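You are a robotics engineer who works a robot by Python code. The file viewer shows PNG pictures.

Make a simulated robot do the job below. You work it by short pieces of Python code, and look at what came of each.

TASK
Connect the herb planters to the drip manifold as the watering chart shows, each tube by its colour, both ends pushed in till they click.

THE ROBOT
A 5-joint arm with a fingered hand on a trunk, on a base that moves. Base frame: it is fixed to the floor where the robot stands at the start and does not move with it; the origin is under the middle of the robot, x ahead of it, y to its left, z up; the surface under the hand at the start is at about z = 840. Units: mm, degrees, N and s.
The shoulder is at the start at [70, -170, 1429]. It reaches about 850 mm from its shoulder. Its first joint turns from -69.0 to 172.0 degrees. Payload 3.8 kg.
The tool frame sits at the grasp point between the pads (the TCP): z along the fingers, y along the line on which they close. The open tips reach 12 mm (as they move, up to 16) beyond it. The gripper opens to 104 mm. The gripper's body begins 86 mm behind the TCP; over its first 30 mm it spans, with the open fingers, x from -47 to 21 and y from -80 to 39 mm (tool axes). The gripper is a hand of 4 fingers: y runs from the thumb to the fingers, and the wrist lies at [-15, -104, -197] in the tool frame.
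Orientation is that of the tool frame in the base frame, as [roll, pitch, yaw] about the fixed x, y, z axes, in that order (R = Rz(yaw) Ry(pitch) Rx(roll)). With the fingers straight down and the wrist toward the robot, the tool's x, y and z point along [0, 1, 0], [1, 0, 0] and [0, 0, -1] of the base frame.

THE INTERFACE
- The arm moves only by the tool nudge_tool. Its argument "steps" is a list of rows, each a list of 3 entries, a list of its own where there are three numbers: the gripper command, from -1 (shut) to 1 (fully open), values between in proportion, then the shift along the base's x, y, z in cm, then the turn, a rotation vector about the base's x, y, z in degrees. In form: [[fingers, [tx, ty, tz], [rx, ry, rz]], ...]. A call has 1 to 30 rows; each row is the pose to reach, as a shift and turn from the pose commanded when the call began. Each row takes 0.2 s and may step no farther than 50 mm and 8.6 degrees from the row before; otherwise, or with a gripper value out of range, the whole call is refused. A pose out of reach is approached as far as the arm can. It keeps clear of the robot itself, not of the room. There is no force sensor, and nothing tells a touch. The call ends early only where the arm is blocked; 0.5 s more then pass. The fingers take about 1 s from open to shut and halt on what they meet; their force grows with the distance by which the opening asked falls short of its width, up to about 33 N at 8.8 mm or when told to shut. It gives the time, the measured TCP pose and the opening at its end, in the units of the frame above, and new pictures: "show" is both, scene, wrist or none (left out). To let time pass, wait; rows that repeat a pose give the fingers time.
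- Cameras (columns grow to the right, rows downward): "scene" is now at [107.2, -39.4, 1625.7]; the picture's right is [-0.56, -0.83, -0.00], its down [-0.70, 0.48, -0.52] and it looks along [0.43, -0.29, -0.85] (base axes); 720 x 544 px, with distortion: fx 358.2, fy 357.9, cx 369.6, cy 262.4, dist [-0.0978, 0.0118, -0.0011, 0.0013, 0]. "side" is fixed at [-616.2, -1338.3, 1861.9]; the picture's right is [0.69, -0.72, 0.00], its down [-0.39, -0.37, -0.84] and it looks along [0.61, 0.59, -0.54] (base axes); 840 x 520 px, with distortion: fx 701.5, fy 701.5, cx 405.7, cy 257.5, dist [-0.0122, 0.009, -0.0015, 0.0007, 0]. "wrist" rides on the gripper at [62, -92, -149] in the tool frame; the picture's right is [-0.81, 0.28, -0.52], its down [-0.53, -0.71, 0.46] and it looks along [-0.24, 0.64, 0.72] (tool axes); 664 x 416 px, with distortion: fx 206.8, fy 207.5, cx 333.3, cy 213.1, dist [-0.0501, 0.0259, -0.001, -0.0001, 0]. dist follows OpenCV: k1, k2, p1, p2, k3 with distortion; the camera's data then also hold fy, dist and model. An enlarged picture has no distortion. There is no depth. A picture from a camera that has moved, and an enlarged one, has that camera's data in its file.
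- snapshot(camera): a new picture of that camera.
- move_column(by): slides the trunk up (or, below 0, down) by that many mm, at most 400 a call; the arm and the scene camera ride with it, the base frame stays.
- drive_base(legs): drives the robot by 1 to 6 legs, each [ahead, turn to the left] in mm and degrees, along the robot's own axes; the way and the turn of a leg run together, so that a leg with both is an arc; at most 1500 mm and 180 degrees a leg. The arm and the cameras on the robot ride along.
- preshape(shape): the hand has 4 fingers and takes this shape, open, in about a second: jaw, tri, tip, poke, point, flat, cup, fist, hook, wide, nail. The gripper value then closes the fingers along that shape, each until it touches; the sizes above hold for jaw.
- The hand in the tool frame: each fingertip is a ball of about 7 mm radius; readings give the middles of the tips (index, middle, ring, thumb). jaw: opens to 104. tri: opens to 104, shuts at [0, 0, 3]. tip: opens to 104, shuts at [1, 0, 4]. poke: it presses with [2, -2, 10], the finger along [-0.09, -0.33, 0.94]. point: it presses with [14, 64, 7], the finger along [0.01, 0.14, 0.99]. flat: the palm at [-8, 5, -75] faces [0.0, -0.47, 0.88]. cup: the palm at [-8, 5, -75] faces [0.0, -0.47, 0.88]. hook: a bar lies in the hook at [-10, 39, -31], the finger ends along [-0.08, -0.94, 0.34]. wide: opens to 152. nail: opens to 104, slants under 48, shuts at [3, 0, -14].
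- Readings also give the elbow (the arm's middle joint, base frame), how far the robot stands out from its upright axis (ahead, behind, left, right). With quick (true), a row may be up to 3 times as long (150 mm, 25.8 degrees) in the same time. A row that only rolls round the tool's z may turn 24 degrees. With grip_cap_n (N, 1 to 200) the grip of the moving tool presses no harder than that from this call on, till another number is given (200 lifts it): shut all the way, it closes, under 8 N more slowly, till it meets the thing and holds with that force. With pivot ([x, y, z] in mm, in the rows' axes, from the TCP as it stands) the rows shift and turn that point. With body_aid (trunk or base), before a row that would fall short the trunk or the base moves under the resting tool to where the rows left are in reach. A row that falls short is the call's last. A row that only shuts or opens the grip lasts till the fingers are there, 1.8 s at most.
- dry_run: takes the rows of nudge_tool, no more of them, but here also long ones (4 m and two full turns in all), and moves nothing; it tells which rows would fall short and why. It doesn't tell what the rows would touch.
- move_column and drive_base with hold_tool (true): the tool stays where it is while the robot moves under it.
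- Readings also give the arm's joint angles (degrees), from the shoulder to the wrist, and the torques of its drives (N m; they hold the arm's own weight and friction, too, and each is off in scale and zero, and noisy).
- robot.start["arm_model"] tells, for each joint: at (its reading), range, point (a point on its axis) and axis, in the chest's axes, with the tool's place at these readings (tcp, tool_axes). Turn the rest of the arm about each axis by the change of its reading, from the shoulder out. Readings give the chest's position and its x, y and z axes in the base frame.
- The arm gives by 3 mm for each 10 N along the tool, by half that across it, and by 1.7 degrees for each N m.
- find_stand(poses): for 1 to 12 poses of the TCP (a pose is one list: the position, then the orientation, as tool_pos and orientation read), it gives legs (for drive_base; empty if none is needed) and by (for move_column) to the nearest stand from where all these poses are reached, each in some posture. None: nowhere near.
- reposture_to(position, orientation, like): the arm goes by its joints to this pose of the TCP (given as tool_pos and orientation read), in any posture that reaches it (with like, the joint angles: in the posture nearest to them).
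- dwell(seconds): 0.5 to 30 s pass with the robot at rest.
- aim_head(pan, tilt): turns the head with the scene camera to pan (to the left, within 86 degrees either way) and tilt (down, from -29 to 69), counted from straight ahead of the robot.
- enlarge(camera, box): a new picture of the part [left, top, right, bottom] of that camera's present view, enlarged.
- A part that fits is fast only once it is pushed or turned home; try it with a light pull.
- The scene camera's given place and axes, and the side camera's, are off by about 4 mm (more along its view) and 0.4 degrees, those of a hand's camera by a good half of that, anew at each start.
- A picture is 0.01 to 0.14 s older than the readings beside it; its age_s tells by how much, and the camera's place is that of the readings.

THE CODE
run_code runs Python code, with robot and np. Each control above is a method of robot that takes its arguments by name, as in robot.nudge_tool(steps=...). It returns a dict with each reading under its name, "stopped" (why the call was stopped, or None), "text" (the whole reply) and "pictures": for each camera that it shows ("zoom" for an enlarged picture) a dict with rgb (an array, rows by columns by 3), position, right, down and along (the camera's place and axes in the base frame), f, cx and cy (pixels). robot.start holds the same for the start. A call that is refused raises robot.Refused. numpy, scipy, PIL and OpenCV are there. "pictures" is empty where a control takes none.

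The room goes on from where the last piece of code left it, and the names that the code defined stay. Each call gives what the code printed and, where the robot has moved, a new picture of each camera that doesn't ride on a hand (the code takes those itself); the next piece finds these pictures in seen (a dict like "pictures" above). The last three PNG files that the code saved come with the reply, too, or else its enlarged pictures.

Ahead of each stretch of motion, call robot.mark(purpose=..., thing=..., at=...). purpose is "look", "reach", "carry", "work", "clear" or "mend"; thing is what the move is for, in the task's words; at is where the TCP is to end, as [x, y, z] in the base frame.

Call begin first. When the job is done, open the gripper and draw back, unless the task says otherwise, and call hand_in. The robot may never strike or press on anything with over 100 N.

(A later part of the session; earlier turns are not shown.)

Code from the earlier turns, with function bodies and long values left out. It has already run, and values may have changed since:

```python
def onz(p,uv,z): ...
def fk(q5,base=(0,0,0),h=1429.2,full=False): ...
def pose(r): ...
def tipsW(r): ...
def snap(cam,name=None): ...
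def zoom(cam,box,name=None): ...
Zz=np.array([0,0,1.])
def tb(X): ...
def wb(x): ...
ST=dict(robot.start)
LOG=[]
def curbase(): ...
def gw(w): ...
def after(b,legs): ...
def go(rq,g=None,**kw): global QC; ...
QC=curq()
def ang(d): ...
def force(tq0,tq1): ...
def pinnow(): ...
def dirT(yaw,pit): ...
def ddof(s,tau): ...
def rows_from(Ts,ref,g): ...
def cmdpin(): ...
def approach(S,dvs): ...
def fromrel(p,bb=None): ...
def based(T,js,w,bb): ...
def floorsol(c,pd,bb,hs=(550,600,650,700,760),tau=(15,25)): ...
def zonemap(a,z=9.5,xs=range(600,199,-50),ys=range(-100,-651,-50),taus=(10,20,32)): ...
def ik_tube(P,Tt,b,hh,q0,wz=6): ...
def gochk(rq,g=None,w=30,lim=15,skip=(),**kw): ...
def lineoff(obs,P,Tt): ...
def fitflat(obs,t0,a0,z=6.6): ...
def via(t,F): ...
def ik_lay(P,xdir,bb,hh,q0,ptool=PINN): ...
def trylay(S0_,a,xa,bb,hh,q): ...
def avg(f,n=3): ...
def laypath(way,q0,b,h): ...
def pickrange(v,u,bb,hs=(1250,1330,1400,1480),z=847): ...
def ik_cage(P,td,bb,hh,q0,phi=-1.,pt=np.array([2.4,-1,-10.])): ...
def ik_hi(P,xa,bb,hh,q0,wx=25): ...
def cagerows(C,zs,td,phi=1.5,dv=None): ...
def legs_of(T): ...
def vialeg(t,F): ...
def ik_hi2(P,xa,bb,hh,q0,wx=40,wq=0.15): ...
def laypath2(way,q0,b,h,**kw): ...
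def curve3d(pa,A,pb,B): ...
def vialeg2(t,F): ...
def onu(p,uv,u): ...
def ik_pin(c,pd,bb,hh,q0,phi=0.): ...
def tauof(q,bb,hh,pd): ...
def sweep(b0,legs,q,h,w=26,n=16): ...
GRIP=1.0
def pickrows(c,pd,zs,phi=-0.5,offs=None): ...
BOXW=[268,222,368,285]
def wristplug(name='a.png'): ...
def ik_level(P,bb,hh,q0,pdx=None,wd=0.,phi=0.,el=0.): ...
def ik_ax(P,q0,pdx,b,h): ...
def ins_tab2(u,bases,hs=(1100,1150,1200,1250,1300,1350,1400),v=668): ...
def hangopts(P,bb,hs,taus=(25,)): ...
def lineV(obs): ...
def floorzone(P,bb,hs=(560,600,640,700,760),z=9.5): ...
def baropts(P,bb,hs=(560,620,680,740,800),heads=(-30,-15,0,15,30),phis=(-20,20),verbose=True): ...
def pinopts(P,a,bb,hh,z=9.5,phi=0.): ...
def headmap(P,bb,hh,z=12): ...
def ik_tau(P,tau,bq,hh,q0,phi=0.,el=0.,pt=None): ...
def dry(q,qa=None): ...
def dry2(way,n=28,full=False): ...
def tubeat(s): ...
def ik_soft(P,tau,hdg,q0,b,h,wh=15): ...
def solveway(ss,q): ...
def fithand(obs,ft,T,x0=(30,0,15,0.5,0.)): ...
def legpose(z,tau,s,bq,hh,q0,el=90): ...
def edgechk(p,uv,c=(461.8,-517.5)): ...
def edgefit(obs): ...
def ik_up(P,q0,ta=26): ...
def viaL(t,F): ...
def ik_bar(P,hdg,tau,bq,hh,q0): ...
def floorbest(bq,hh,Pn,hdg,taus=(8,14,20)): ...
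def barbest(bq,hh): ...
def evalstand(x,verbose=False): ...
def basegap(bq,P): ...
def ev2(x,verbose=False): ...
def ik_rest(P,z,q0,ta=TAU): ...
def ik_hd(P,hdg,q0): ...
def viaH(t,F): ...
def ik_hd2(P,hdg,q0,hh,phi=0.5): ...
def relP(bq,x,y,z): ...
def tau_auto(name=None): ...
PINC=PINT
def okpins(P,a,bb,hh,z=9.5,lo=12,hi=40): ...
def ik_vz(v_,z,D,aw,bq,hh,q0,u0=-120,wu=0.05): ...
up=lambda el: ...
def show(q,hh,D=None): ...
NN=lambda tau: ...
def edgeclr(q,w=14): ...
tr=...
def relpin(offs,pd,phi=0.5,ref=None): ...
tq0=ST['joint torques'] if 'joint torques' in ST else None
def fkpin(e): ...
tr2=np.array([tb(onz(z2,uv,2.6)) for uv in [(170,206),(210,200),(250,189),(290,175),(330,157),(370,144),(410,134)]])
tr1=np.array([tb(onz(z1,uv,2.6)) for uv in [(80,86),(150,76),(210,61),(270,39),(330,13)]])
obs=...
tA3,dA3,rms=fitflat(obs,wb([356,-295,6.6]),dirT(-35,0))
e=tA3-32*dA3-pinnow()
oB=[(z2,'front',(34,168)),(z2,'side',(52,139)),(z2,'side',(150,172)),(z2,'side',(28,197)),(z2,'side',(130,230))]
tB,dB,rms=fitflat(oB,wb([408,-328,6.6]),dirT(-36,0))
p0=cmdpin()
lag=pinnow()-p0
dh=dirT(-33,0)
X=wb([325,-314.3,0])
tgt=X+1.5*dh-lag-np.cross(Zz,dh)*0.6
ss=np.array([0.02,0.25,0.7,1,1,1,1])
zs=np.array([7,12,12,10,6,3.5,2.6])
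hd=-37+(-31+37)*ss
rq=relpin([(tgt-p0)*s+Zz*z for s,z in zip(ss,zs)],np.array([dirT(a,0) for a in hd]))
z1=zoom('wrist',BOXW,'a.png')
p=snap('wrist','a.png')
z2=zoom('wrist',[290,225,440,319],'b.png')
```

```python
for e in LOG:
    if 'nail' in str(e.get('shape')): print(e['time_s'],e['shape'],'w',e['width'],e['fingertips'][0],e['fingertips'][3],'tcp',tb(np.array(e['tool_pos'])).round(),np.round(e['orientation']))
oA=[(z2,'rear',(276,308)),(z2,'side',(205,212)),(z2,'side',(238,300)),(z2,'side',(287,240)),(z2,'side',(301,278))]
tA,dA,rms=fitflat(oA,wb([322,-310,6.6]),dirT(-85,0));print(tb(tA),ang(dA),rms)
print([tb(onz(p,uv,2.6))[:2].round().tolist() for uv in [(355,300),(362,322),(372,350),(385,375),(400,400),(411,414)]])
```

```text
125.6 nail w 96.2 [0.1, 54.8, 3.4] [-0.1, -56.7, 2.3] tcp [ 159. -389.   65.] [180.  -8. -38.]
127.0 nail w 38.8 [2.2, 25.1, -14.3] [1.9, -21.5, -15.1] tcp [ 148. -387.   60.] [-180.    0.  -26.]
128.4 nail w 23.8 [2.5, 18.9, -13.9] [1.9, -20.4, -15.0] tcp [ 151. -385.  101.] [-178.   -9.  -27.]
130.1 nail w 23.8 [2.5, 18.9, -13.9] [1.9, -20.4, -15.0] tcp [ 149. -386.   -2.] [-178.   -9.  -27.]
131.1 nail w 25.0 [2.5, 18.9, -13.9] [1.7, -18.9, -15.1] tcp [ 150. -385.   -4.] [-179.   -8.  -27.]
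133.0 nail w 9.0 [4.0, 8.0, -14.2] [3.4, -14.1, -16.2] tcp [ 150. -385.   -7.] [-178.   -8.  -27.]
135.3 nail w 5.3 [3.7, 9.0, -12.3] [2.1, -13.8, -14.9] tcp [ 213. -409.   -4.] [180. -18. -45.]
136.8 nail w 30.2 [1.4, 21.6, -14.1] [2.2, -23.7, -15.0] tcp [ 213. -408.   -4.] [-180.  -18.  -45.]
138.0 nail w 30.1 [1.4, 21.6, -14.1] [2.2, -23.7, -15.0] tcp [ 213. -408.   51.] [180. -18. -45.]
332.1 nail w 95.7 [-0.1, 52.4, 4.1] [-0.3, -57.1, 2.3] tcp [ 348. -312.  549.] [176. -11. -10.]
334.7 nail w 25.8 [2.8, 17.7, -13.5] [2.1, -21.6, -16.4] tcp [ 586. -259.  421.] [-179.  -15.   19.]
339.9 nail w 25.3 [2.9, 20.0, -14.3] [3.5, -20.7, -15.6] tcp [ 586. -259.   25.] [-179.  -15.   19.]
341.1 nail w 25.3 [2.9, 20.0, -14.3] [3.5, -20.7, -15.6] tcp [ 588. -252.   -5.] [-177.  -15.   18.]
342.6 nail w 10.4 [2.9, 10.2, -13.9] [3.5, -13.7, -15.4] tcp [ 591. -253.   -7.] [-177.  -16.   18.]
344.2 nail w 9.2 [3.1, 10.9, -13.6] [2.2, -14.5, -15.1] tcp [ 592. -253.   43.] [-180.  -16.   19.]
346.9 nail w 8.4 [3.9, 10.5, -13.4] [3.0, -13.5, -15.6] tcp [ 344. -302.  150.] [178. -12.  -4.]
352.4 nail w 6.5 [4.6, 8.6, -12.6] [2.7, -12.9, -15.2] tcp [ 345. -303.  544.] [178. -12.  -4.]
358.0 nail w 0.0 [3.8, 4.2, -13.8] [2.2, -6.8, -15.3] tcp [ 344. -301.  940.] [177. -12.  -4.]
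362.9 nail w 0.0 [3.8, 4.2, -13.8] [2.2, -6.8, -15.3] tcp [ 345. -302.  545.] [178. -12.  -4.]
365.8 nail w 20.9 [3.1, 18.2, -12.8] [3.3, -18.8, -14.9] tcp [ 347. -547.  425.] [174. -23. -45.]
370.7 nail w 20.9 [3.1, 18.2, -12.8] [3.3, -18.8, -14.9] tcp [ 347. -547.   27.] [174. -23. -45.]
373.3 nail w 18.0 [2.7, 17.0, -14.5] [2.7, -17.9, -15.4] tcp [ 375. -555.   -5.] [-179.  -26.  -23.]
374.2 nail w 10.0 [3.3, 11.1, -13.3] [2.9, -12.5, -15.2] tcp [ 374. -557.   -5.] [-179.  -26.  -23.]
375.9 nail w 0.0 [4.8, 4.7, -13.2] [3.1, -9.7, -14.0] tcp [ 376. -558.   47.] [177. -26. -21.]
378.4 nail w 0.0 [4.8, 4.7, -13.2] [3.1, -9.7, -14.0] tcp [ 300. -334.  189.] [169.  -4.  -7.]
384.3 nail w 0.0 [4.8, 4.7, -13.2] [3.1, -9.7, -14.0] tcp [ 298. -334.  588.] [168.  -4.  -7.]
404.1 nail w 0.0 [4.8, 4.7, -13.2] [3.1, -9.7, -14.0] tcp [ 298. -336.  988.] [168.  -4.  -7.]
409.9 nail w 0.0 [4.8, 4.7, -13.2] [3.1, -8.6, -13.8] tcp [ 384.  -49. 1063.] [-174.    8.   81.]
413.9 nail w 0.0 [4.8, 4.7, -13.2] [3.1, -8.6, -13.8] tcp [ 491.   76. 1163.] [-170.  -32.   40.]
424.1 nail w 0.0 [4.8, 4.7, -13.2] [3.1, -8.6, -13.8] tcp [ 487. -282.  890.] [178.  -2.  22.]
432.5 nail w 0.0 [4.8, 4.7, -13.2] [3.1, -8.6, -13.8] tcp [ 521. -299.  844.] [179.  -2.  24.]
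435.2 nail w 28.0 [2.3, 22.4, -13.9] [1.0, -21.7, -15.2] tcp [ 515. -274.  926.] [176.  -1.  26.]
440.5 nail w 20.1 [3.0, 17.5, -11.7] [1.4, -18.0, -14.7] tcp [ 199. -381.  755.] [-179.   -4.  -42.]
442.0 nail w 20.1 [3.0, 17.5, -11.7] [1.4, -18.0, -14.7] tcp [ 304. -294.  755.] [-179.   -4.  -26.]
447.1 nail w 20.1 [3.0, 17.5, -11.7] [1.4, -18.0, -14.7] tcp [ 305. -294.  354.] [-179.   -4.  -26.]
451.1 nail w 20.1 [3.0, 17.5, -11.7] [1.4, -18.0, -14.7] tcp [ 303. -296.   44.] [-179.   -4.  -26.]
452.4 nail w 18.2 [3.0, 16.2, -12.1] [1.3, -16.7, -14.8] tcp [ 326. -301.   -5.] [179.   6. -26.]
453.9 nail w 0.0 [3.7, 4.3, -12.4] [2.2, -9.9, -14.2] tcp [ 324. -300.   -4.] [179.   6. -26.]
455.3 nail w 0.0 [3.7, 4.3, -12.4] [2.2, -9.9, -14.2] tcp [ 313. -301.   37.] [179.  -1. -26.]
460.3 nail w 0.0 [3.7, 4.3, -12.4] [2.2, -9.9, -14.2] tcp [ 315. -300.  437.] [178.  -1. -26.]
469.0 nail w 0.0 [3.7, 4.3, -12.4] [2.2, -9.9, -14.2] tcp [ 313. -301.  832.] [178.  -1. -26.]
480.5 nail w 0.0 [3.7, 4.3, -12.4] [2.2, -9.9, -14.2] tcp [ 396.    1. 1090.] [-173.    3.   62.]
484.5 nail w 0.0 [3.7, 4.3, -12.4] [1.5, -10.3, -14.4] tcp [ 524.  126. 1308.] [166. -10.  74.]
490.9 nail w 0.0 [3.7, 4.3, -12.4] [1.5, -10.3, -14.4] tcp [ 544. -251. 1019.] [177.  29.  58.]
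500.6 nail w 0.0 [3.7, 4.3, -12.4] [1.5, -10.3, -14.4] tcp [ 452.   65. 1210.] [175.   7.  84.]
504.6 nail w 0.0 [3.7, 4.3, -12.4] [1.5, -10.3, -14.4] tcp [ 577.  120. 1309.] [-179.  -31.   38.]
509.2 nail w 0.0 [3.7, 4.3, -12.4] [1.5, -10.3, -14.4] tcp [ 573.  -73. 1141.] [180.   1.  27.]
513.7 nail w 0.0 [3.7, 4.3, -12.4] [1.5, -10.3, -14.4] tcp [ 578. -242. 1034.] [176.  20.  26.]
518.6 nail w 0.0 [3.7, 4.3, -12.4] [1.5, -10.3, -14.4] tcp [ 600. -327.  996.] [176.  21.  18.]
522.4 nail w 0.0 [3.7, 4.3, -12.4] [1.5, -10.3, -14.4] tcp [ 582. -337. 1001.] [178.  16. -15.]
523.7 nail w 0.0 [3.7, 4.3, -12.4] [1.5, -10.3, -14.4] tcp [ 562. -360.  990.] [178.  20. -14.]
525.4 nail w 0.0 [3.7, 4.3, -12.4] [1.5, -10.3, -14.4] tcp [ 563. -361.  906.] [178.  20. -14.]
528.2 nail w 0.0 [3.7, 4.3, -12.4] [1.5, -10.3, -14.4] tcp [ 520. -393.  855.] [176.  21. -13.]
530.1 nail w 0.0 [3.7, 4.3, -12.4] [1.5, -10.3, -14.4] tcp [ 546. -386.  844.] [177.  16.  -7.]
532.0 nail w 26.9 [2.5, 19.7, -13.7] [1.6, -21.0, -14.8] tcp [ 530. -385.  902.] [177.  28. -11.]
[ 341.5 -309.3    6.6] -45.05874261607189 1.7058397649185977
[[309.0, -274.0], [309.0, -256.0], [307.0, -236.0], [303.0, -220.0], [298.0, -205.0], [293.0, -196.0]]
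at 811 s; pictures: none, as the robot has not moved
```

```python
print([tb(onz(z2,uv,6.6)).round(1).tolist() for uv in [(272,300),(246,226)]])
tA,dA,rms=fitflat(oA,wb([312,-322,6.6]),dirT(-85,0));print(tb(tA),ang(dA),rms)
b,h=curbase()
for back in (0,40,80):
  bb=after(b,[[-back,0]]) 
  for hh in (658,680,700):
    o=[]
    for P,a in (((380.5,-312.2),-32.5),((307,-238),-35),((300,-210),-25),((300,-210),-15)):
        q,e=ik_pin(wb([P[0],P[1],9.8]),dirT(a,0),bb,hh,[-20,32,70,-75,155],0.5);T,js=fk(q,bb,hh,True)
        o.append('%s e%.0f t%.0f b%.0f'%(q.round().astype(int),e,tauof(q,bb,hh,dirT(a,0)),based(T,js,14,bb)[0].min()))
    print(back,hh,' | '.join(o))
DD=ddof(1,15);TT=PINC+32*DD
ins_tab2(-163,[(-37,134,23),(-74,119,23)],hs=(1150,1200,1250,1300,1350))
```

```text
[[312.0, -277.9, 6.6], [313.0, -292.7, 6.6]]
[ 315.7 -320.7    6.6] -84.66319900044411 0.11985707947834802
0 658 [-17  35  64 -71 155] e0 t19 b57 | [-26  29  81 -83 159] e0 t14 b9 | [-26  28  85 -85 146] e0 t5 b2 | [-27  28  85 -84 135] e0 t-0 b7
0 680 [-12  33  55 -67 151] e0 t17 b60 | [-22  27  74 -80 156] e0 t11 b13 | [-23  26  78 -82 143] e0 t3 b6 | [-23  27  77 -82 131] e0 t-3 b10
0 700 [ -7  32  45 -62 147] e0 t13 b72 | [-19  26  67 -77 153] e0 t10 b17 | [-19  25  70 -79 141] e0 t1 b11 | [-18  25  69 -79 128] e0 t-7 b14
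40 658 [ -9  34  59 -73 150] e0 t17 b56 | [-19  28  77 -86 155] e0 t12 b12 | [-19  27  81 -88 142] e0 t4 b6 | [-19  28  81 -87 130] e0 t-2 b10
40 680 [ -3  32  48 -68 145] e0 t13 b68 | [-16  27  70 -82 152] e0 t10 b22 | [-16  25  73 -85 139] e0 t1 b18 | [-15  26  72 -85 126] e0 t-6 b24
40 700 [  6  31  30 -62 138] e0 t8 b100 | [-12  26  62 -79 149] e0 t8 b33 | [-12  24  65 -82 136] e0 t-1 b29 | [-10  25  62 -83 122] e0 t-10 b39
80 658 [  1  33  49 -74 142] e0 t13 b67 | [-11  27  72 -88 150] e0 t10 b19 | [-11  26  75 -91 137] e0 t1 b14 | [-10  26  73 -91 124] e0 t-6 b18
80 680 [ 15  32  25 -65 132] e0 t5 b117 | [ -8  26  64 -84 147] e0 t8 b34 | [ -7  25  66 -87 134] e0 t-2 b31 | [ -4  25  62 -88 119] e0 t-12 b39
80 700 [ 15  31  21 -58 134] e9 t7 b128 | [ -4  25  55 -80 145] e0 t5 b51 | [ -3  24  56 -83 131] e0 t-5 b49 | [  6  24  43 -84 111] e1 t-20 b71
(-37, 134, 23)
   h1150 phi -5 q [  37   41   79 -110   95] cond 0.29  tab (30, 7) pl (5, 7)
   h1200 phi -5 q [  33   39   76 -103   98] cond 0.29  tab (30, 7) pl (5, 7)
   h1250 phi -6 q [ 30  37  71 -96 101] cond 0.3  tab (30, 7) pl (5, 7)
   h1300 phi -8 q [ 29  35  64 -88 103] cond 0.32  tab (29, 7) pl (5, 7)
   h1350 phi -10 q [ 29  33  54 -78 104] cond 0.37  tab (29, 7) pl (5, 7)
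(-74, 119, 23)
   h1150 phi -11 q [  46   38   66 -104   94] cond 0.36  tab (28, 7) pl (5, 7)
   h1200 phi -11 q [ 42  36  63 -98  96] cond 0.37  tab (28, 7) pl (5, 7)
   h1250 phi -11 q [ 40  35  57 -90  98] cond 0.39  tab (28, 7) pl (5, 7)
   h1300 phi -13 q [ 39  33  48 -81 100] cond 0.46  tab (28, 7) pl (5, 7)
   h1350 phi -15 q [ 42  31  34 -69 100] cond 0.72  tab (27, 7) pl (5, 7)
at 811 s; pictures: none, as the robot has not moved
```

```python
oB=[(z2b:=zoom('wrist',[228,225,308,275],'a.png'),)]
for P,a in (((342,-247),-35),((307,-238),-35)):
    q,e=ik_pin(wb([P[0],P[1],9.8]),dirT(a,0),b,h,[-20,32,70,-75,155],0.5);T,js=fk(q,b,h,True);bd=based(T,js,14,b)[0]
    print(q.round(),bd.round(),dry2([q+[-3,1,6,-3,0],q],n=8))
```

```text
[-21.  30.  76. -82. 157.] [103. 114. 124. 141. 206. 187. 202. 202. 162. 176. 189. 172.  62.  35.  18.  57. 257. 172.] ok 
[-26.  29.  81. -83. 159.] [ 71.  81.  96. 120. 174. 167. 181. 180. 128. 141. 162. 151.  65.  34.   9.  27. 259. 175.] ok
at 811 s; pictures: scene, side, a.png
```

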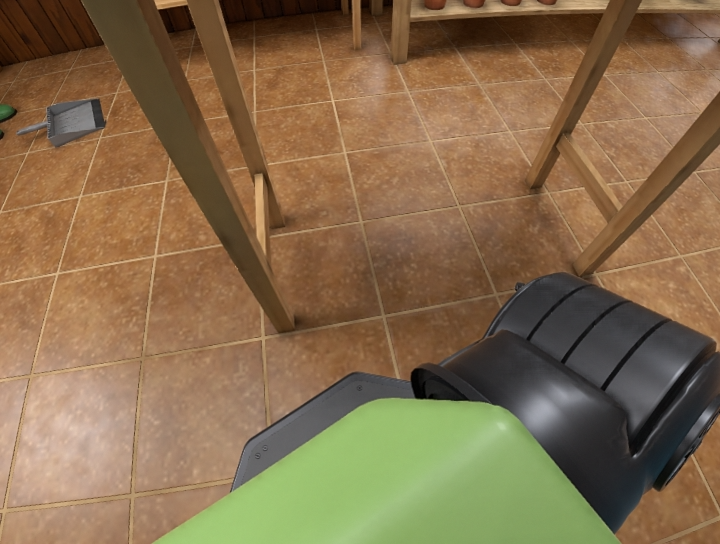

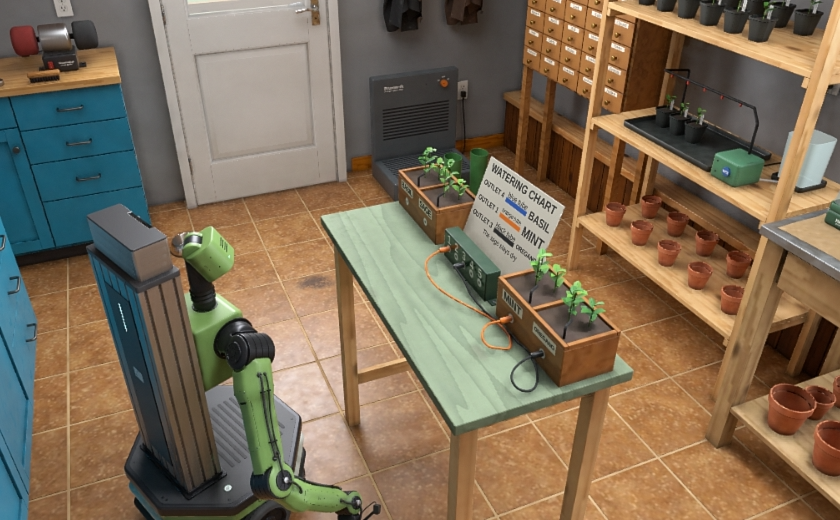

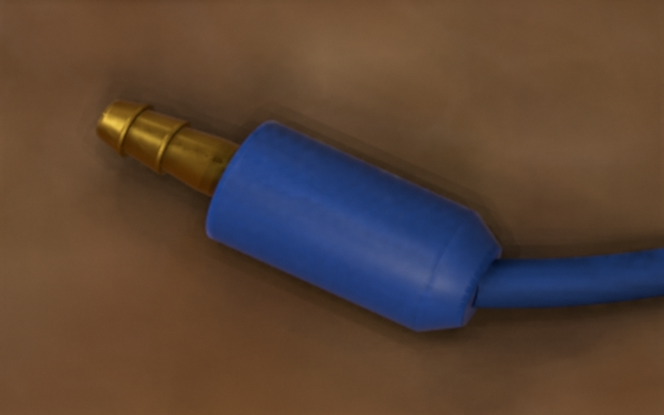

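```python
oB=[(z2b,'tip',(105,120)),(z2b,'side',(274,120)),(z2b,'side',(476,211)),(z2b,'side',(208,236)),(z2b,'side',(415,331)),(z2b,'rear',(484,281))]
tB,dB,rms=fitflat(oB,wb([408,-328,6.6]),dirT(-33,0));print(tb(tB),ang(dB),rms)
cB=tB-31.5*dB;p0=cmdpin();lag=pinnow()-p0;lag[2]=0.3;print(tb(lag))
tgt=cB-lag;tgt[2]=p0[2]
ss=np.array([0.02,0.25,0.65,0.95,1,1,1]);zs=np.array([12,20,22,18,9,2,12.2-p0[2]])
robot.mark(purpose='reach',thing='blue tube plug',at=[round(cB[0]),round(cB[1]),14])
rq=relpin([(tgt-p0)*s+Zz*z for s,z in zip(ss,zs)],dB)
go(rq,g=[-1,gw(25),gw(25),gw(25),gw(25),gw(25),gw(25)])
print('tips',tb(tipsW(ST)[[0,3]]),ST['fingertips'],fkpin(LOG[-1])[1],cmdpin()[2])
z1=zoom('wrist',BOXW,'a.png');p=snap('wrist','b.png')
```

```text
[ 398.4 -339.8    6.6] -33.29741253554373 0.2856416299176917
[-0.3  1.3  0.3]
t 812.9 tcp(tab) [ 370.  -319.5   14.7] w 24.1 q [-19.1  35.2  65.3 -70.3 156.9] base(tab) [ -0.1 150. ] th 22.91 h 657.9 | fk err [ 0.4 -0.8  0.8] [-0.1 -0.   0.1]
  q-QC [ 0.2 -0.1  0.4 -0.7 -1.1] lag(tab) [0.5 3.4 0.1]
tips [[ 360.7 -335.6   11.3]
 [ 382.3 -302.5   11.1]] [[-0.4, 18.5, 3.7], [-9.6, -4.0, -46.8], [-25.3, -6.6, -54.4], [0.0, -21.0, 3.5]] 12.273604832291422 12.200000759303617
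at 813 s; pictures: scene, side, a.png, b.png
```

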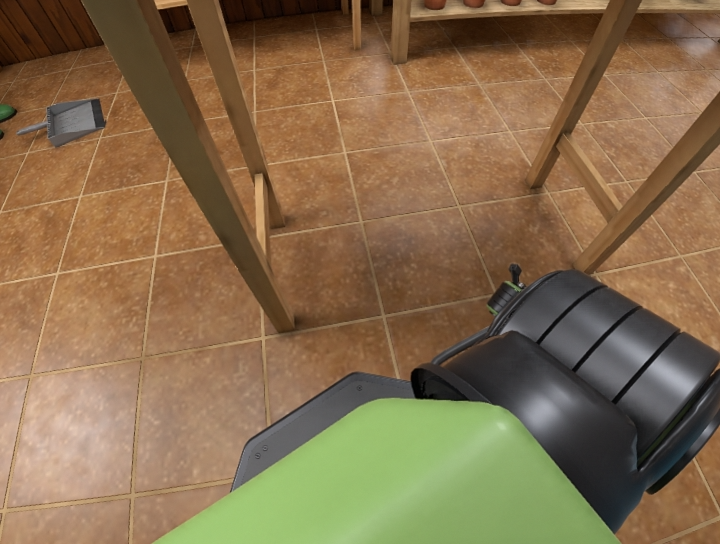

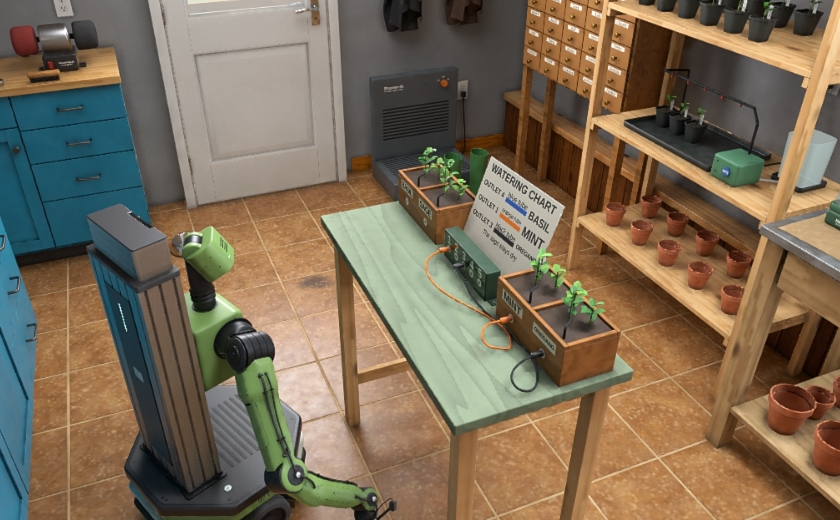

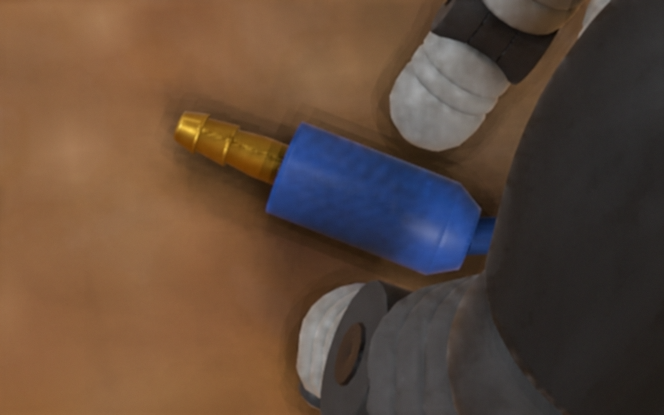

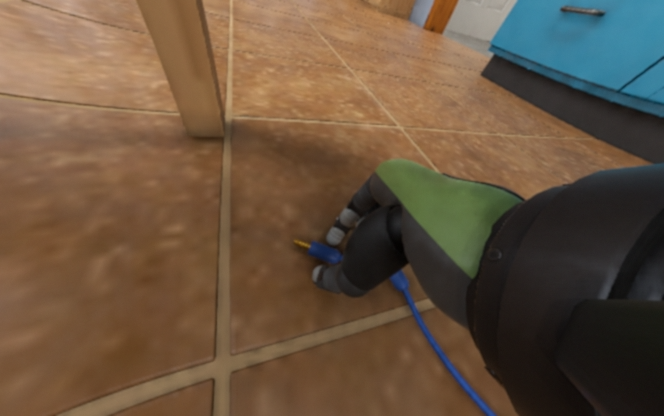

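```python
obs=[(z1,'tip',(180,129)),(z1,'front',(283,167)),(z1,'side',(302,123)),(z1,'side',(459,182)),(z1,'side',(267,211)),(z1,'side',(424,274))]
tB,dB,rms=fitflat(obs,tB,dB);e=tB-31.5*dB-pinnow();print(tb(tB),ang(dB),rms,'along',e@dB,'lat',e@np.cross(Zz,dB),'hand hdg',ang(np.cross(pose(ST)[:3,1],-Zz)))
z2=zoom('wrist',[360,255,520,355],'a.png')
print([tb(onz(p,uv,2.6))[:2].round().tolist() for uv in [(408,295),(416,314),(430,339),(450,365),(470,390),(492,413)]])
```

```text
[ 399.5 -340.9    6.6] -33.31368680423111 0.18343747631691856 along 3.9425612246625925 lat -2.8974885192282676 hand hdg -32.77625437123
[[310.0, -273.0], [311.0, -256.0], [309.0, -237.0], [302.0, -217.0], [297.0, -200.0], [289.0, -186.0]]
at 813 s; pictures: a.png
```

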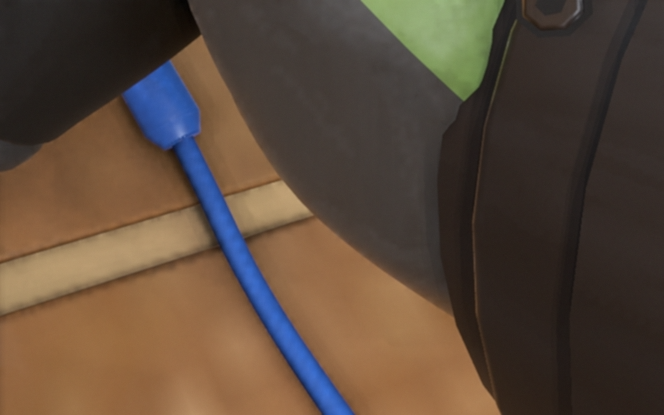

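```python
o=dB*3.2+np.cross(Zz,dB)*(-3.6)
dz=10.3-cmdpin()[2]
rq=relpin([o+Zz*dz*0.6,o+Zz*dz,o+Zz*dz,o+Zz*dz],dB)
go(rq,g=[GRIP,GRIP,GRIP,-1],grip_cap_n=3.5)
print('tips',tb(tipsW(ST)[[0,3]]),ST['fingertips'],fkpin(LOG[-1])[1],cmdpin()[2],force(tq0,ST['joint torques']))
z1=zoom('wrist',BOXW,'a.png')
```

```text
t 814.8 tcp(tab) [ 370.2 -326.2   13. ] w 6.6 q [-18.8  35.4  63.9 -69.3 156.7] base(tab) [ -0.3 150. ] th 22.91 h 657.9 | fk err [0.  0.2 1.2] [ 0. -0. -0.]
  q-QC [-0.  -0.   0.5 -0.8 -1.1] lag(tab) [-0.6  2.1  0.7]
tips [[ 367.2 -336.1    8.5]
 [ 377.7 -316.3    9.4]] [[1.0, 9.8, 5.4], [-9.2, -4.4, -51.2], [-24.9, -7.0, -59.0], [-0.3, -12.5, 3.5]] 11.006955307155692 10.299999999999834 [1.2 3.9 1. ]
at 815 s; pictures: scene, side, a.png
```

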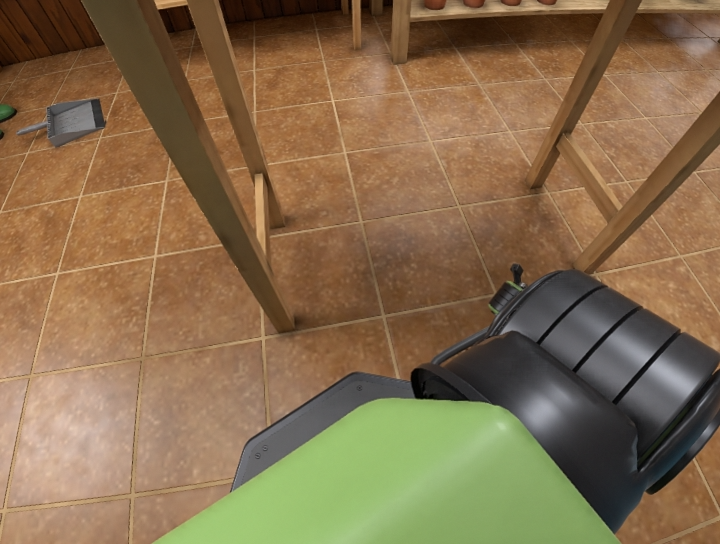

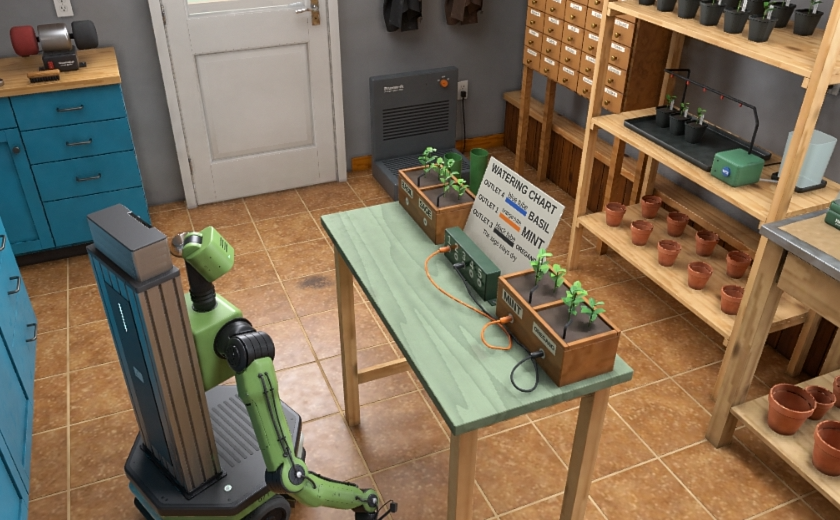

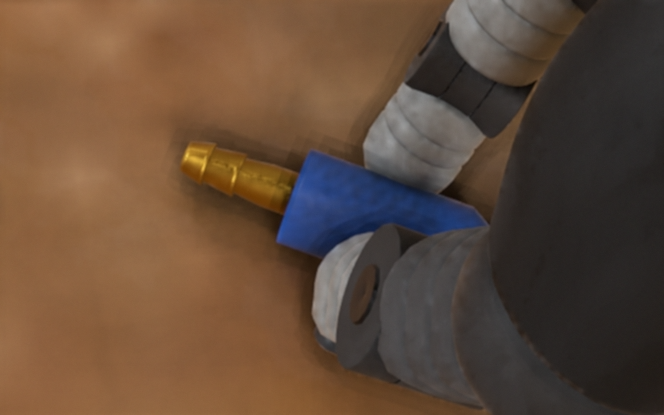

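```python
p0=cmdpin();lag=wb([-0.2,2.2,0])
tgt=wb([340,-241,0])-lag;tgt[2]=p0[2]
ss=np.array([0,0.03,0.25,0.65,0.93,1,1]);zs=np.array([-1.0,14,26,25,14,3,-1.0])
rq=relpin([(tgt-p0)*s+Zz*z for s,z in zip(ss,zs)],dirT(-32,0))
print(rq.round());b,h=curbase();print([round(based(*fk(q,b,h,True),14,b)[0].min()) for q in rq])
robot.mark(purpose='mend',thing='blue tube plug, to seat it deeper in the pinch',at=(tgt+[0,0,3]).round().tolist())
go(rq)
print('tips',tb(tipsW(ST)[[0,3]]),ST['fingertips'],fkpin(LOG[-1])[1],cmdpin()[2],force(tq0,ST['joint torques']))
z1=zoom('wrist',BOXW,'a.png');z2=zoom('wrist',[270,190,430,290],'b.png');p=snap('wrist','c.png')
```

```text
[[-19.  36.  63. -68. 157.]
 [-22.  37.  69. -70. 159.]
 [-25.  37.  76. -75. 161.]
 [-25.  34.  81. -81. 159.]
 [-24.  32.  81. -83. 156.]
 [-22.  30.  78. -83. 154.]
 [-22.  30.  77. -82. 154.]]
[64, 67, 61, 43, 26, 19, 17]
t 816.7 tcp(tab) [ 339.1 -241.6   14.5] w 4.4 q [-21.5  29.9  77.7 -82.6 153. ] base(tab) [ -0.3 150.1] th 22.91 h 658.0 | fk err [-0.1  1.  -0.3] [-0.  0.  0.]
  q-QC [ 0.  -0.   0.5 -0.7 -0.8] lag(tab) [0.2 2.4 1.4]
tips [[ 336.3 -250.6    9.7]
 [ 346.  -231.3   10.9]] [[1.2, 9.0, 5.3], [-9.1, -4.0, -54.1], [-25.0, -6.7, -60.9], [-0.3, -12.5, 3.5]] 10.77340135688804 9.400000687718551 [ 0.8 -0.9  4. ]
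at 817 s; pictures: scene, side, a.png, b.png, c.png
```

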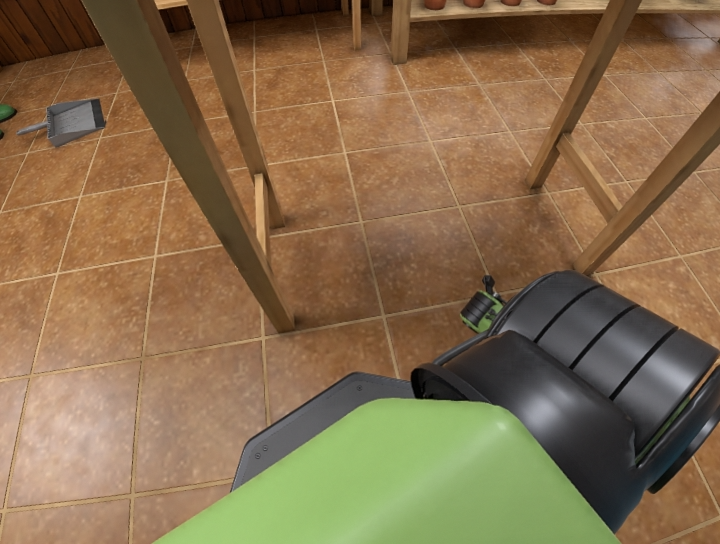

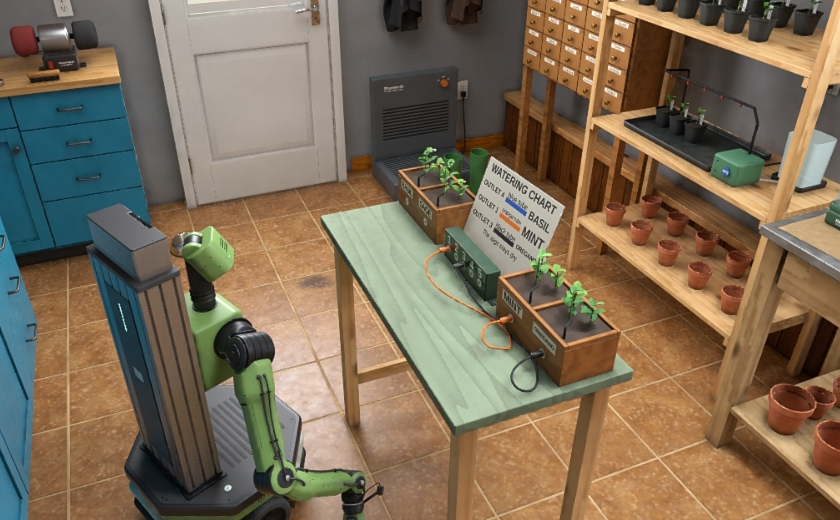

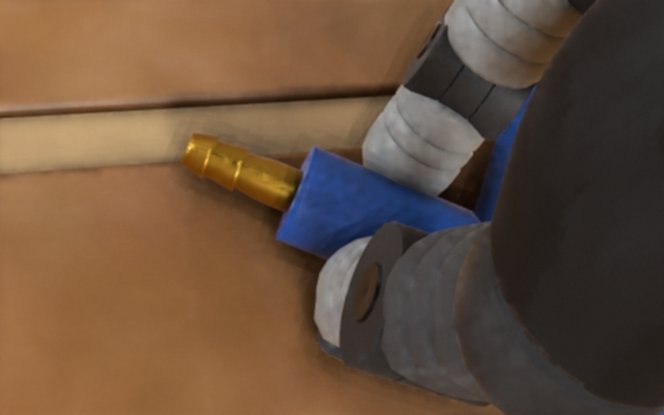

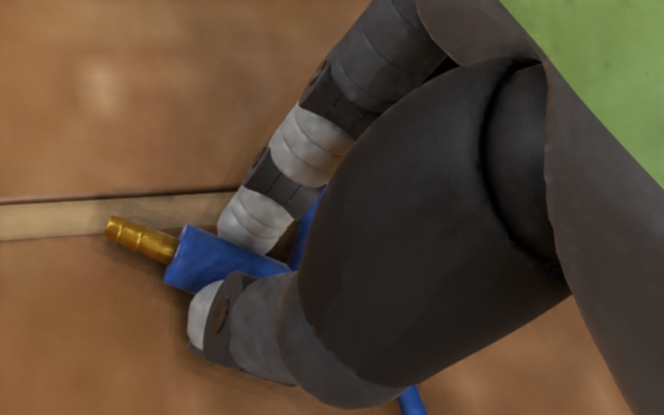

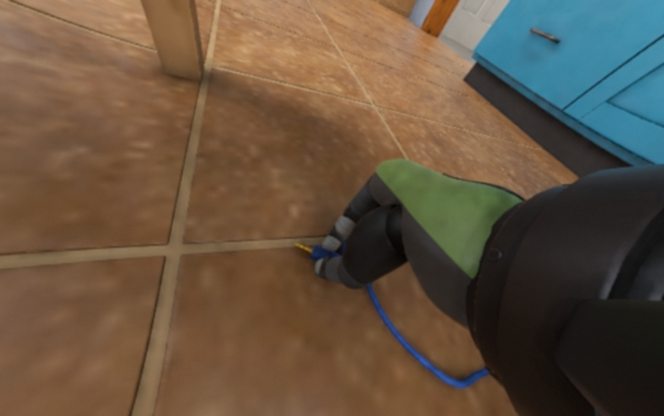

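```python
print('left edge behind index',[tb(onz(z1,uv,2.6))[:2].round(1).tolist() for uv in [(476,210),(487,170),(497,140),(515,115),(535,87)]])
z3=zoom('wrist',[350,275,510,395],'a.png')
print([tb(onz(p,uv,2.6))[:2].round().tolist() for uv in [(370,288),(380,311),(395,333),(415,354),(440,374),(460,383),(485,372)]])
print('pin',tb(pinnow()))
z4=zoom('wrist',[322,228,362,258],'b.png')
```

```text
left edge behind index [[325.7, -242.1], [322.2, -248.2], [319.1, -252.9], [314.9, -256.8], [309.9, -261.4]]
[[305.0, -207.0], [303.0, -187.0], [296.0, -168.0], [284.0, -150.0], [267.0, -132.0], [251.0, -121.0], [219.0, -120.0]]
pin [ 341.1 -240.9   10.3]
at 817 s; pictures: a.png, b.png
```

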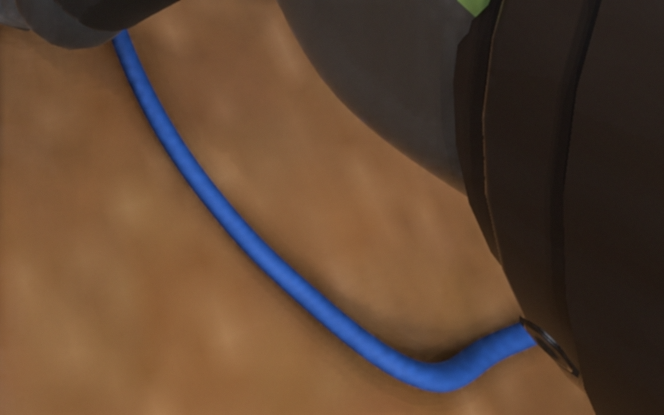

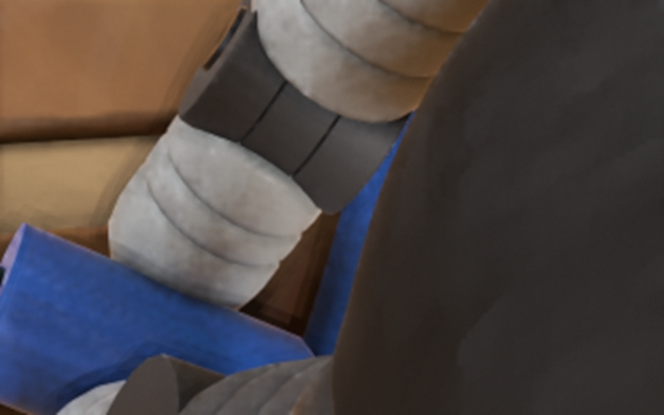

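```python
p0=cmdpin();lag=pinnow()-p0;lag[2]=0;print(tb(lag))
dh=dirT(-40,0)
tgt=wb([305.8,-229,0])+1.0*dh-lag;tgt[2]=p0[2]
ss=np.array([0.02,0.35,0.85,1,1,1]);zs=np.array([9,13,12,8,3.5,1.6])
hd=-32+(-40+32)*ss
rq=relpin([(tgt-p0)*s+Zz*z for s,z in zip(ss,zs)],np.array([dirT(a,0) for a in hd]))
print(rq.round());b,h=curbase();print([round(based(*fk(q,b,h,True),14,b)[0].min()) for q in rq])
d=robot.dry_run(steps=rows_from([fk(x,b,h) for x in rq],fk(QC,b,h),[GRIP]*len(rq)));print(d['text'][:300])
```

```text
[1.  2.2 0. ]
[[-23.  31.  80. -83. 155.]
 [-25.  30.  82. -85. 159.]
 [-26.  29.  84. -87. 163.]
 [-26.  28.  83. -87. 164.]
 [-25.  28.  82. -86. 163.]
 [-25.  28.  81. -86. 163.]]
[20, 17, 9, 5, 4, 3]
every row is in reach
fingertips at the last pose, as now bent (base frame): [[180.0, -338.0, 10.0], [181.0, -310.0, 64.0], [175.0, -293.0, 67.0], [199.0, -327.0, 11.0]]
at 817 s; pictures: scene, side
```

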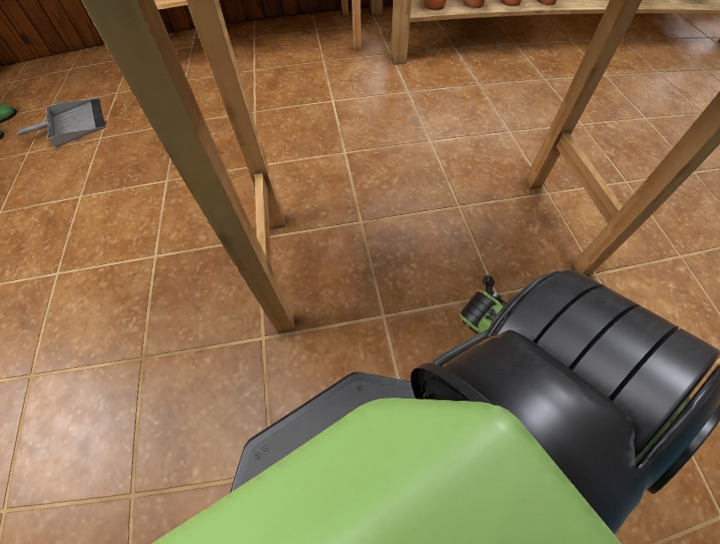

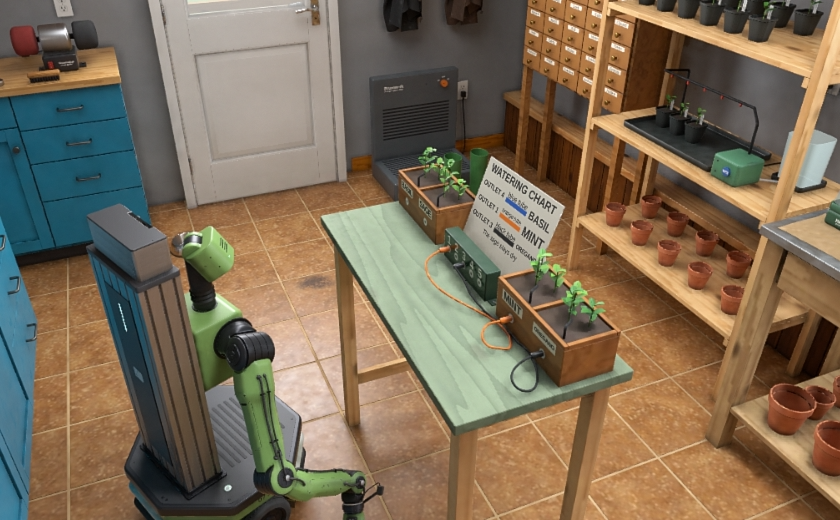

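```python
go(rq)
print('tips',tb(tipsW(ST)[[0,3]]),ST['fingertips'],fkpin(LOG[-1])[1],cmdpin()[2],force(tq0,ST['joint torques']))
z1=zoom('wrist',BOXW,'a.png');z2=zoom('wrist',[270,190,430,290],'b.png');p=snap('wrist','c.png')
```

```text
t 818.3 tcp(tab) [ 302.4 -229.2   15.7] w 6.1 q [-24.4  27.7  81.3 -86.9 162.2] base(tab) [ -0.2 150.1] th 22.91 h 658.0 | fk err [ 0.8 -0.4 -0.7] [-0.1  0.1 -0.1]
  q-QC [ 0.3 -0.2  0.1 -0.8 -0.9] lag(tab) [-0.5  2.3  0.6]
tips [[ 298.5 -237.8   11. ]
 [ 312.3 -219.1   12.9]] [[1.2, 9.0, 5.3], [-9.1, -4.0, -54.1], [-25.0, -6.1, -62.1], [0.5, -14.2, 2.8]] 11.533124767058215 11.00000097150705 [ 2.3 -2.5  2.2]
at 818 s; pictures: scene, side, a.png, b.png, c.png
```

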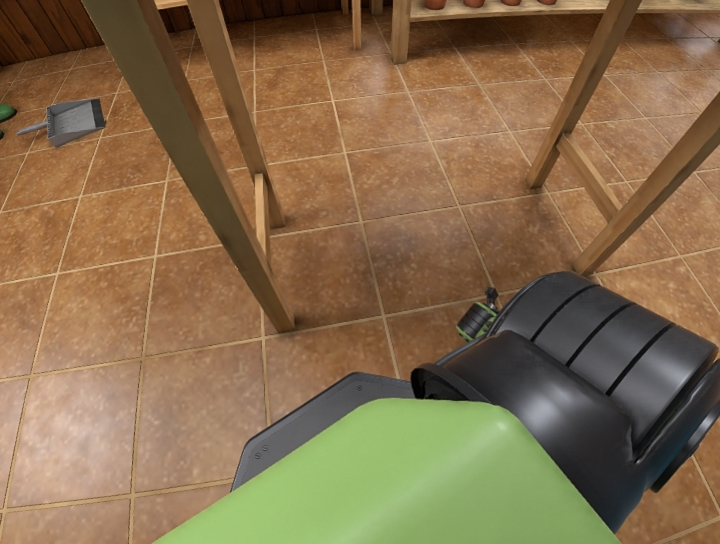

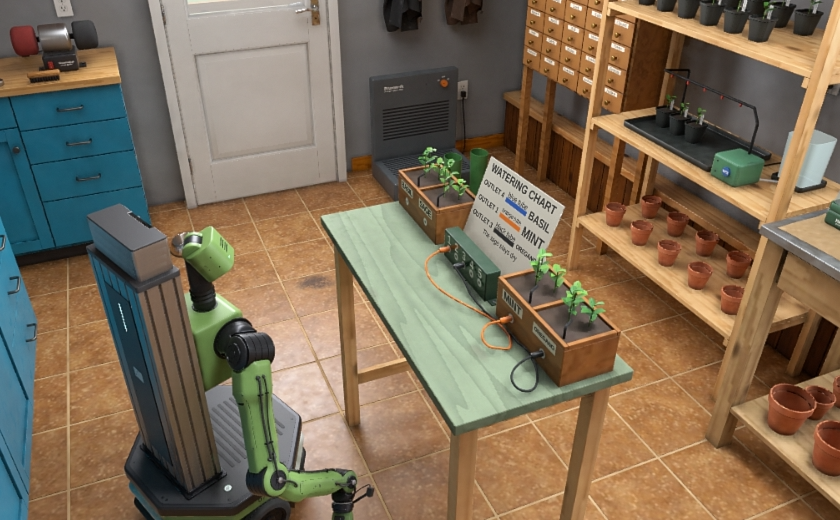

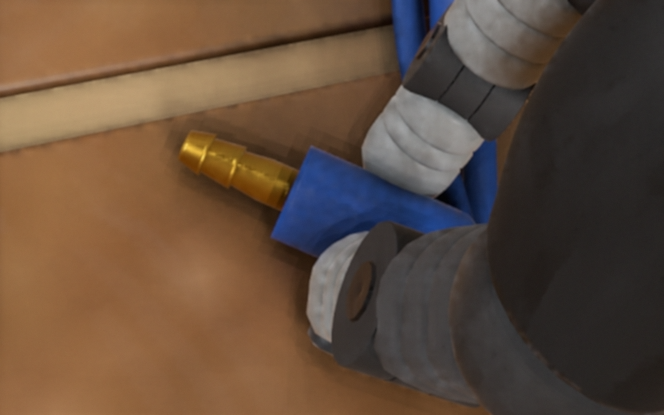

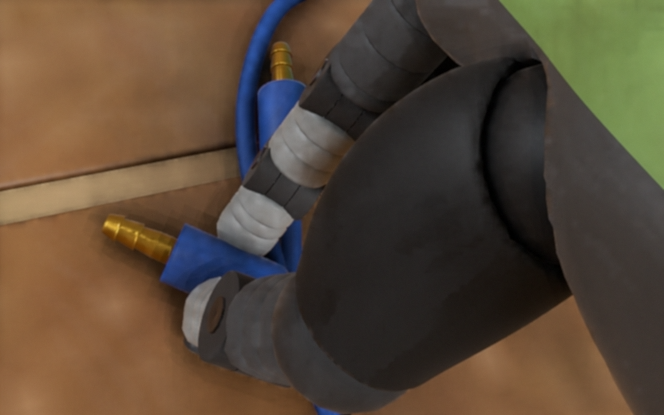

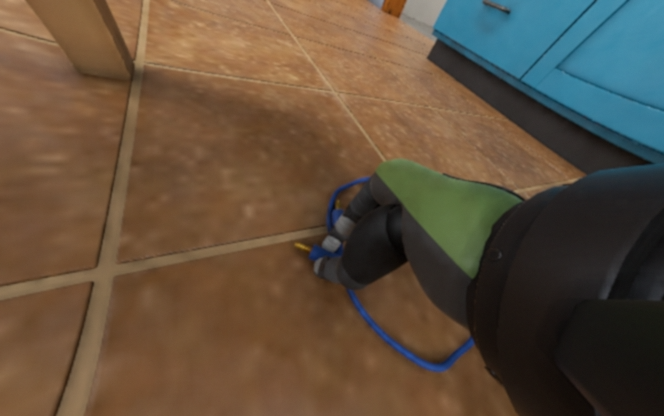

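```python
f=lambda im,L,z=2.6:[tb(onz(im,uv,z))[:2].round(1).tolist() for uv in L]
print('B tube',f(z2,[(292,2),(262,35),(246,90),(245,150),(252,180),(278,255)]),f(z1,[(408,10),(411,55),(455,195),(468,213)]))
print('A plug',f(z2,[(281,44),(282,84)],6.6),'A tube',f(z2,[(293,235),(294,265),(326,412)]),f(z1,[(481,160),(483,210)]))
print('A tube far',f(p,[(352,293),(361,311),(378,331),(400,349),(422,364),(440,367),(458,354),(471,342)]))
print('B tube far',f(p,[(331,212),(333,196),(346,186),(366,179)]))
obs=[(z1,'tip',(183,147)),(z1,'front',(292,189)),(z1,'side',(312,146)),(z1,'side',(362,168)),(z1,'side',(273,238)),(z1,'side',(315,257))]
tB,dB,rms=fitflat(obs,wb([330,-250,6.6]),dirT(-40,0));e=tB-31.5*dB-pinnow();print(tb(tB),ang(dB),rms,'along',e@dB,'lat',e@np.cross(Zz,dB),'hand hdg',ang(np.cross(pose(ST)[:3,1],-Zz)),'pin',tb(pinnow()),'rear',tb(tB-44.5*dB))
z4=zoom('wrist',[316,222,366,262],'a.png')
print(ST['time_s'],robot.snapshot(camera='wrist')['text'][:200])
```

```text
B tube [[257.4, -305.0], [271.9, -294.6], [284.0, -277.5], [291.5, -260.2], [293.0, -251.8], [294.7, -231.8]] [[289.8, -263.5], [292.6, -255.7], [295.2, -232.2], [294.5, -229.1]]
A plug [[270.3, -287.8], [275.7, -275.1]] A tube [[289.0, -235.6], [292.0, -228.5], [299.1, -196.3]] [[289.0, -236.4], [292.1, -228.9]]
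A tube far [[297.5, -193.2], [296.4, -177.6], [289.6, -159.3], [278.3, -141.4], [266.0, -125.6], [251.9, -117.4], [228.4, -116.9], [207.7, -117.9]]
B tube far [[282.4, -276.9], [271.0, -297.8], [247.3, -310.6], [211.9, -319.3]]
[ 332.1 -247.2    6.6] -39.42141991661148 0.14432544511736387 along 1.0122875914737792 lat 2.485657800669051 hand hdg -39.62839972583317 pin [ 305.4 -228.5   12. ] rear [ 297.8 -218.9    6.6]
818.3 taken
at 818 s; pictures: a.png
```

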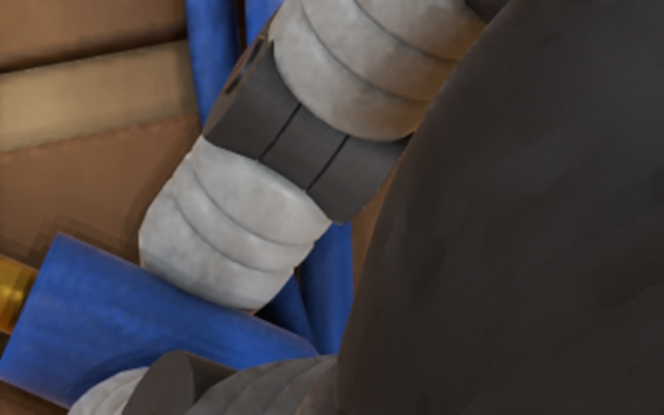

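```python
p0=cmdpin();lag=pinnow()-p0;lag[2]=0;print(tb(lag))
tgt=wb([297.5,-225,0])-lag;tgt[2]=p0[2]
ss=np.array([0.03,0.25,0.55,0.85,1,1,1]);zs=np.array([7,12,13,11,6,1.5,-0.8])
hd=-40+(-13+40)*ss
rq=relpin([(tgt-p0)*s+Zz*z for s,z in zip(ss,zs)],np.array([dirT(a,0) for a in hd]))
print(rq.round());b,h=curbase();print([round(based(*fk(q,b,h,True),14,b)[0].min()) for q in rq],tauof(rq[-1],b,h,dirT(-13,0)))
d=robot.dry_run(steps=rows_from([fk(x,b,h) for x in rq],fk(QC,b,h),[GRIP]*len(rq)));print(d['text'][:300])
```

```text
[-0.3  3.4  0. ]
[[-26.  28.  83. -87. 163.]
 [-28.  29.  86. -86. 158.]
 [-30.  30.  88. -84. 151.]
 [-31.  31.  88. -81. 142.]
 [-31.  31.  87. -80. 137.]
 [-30.  30.  86. -80. 136.]
 [-29.  30.  85. -80. 136.]]
[6, 13, 16, 14, 16, 17, 18] 1.1445050334536127
every row is in reach
fingertips at the last pose, as now bent (base frame): [[177.0, -335.0, 9.0], [176.0, -318.0, 68.0], [165.0, -307.0, 75.0], [190.0, -316.0, 10.0]]
at 818 s; pictures: scene, side
```

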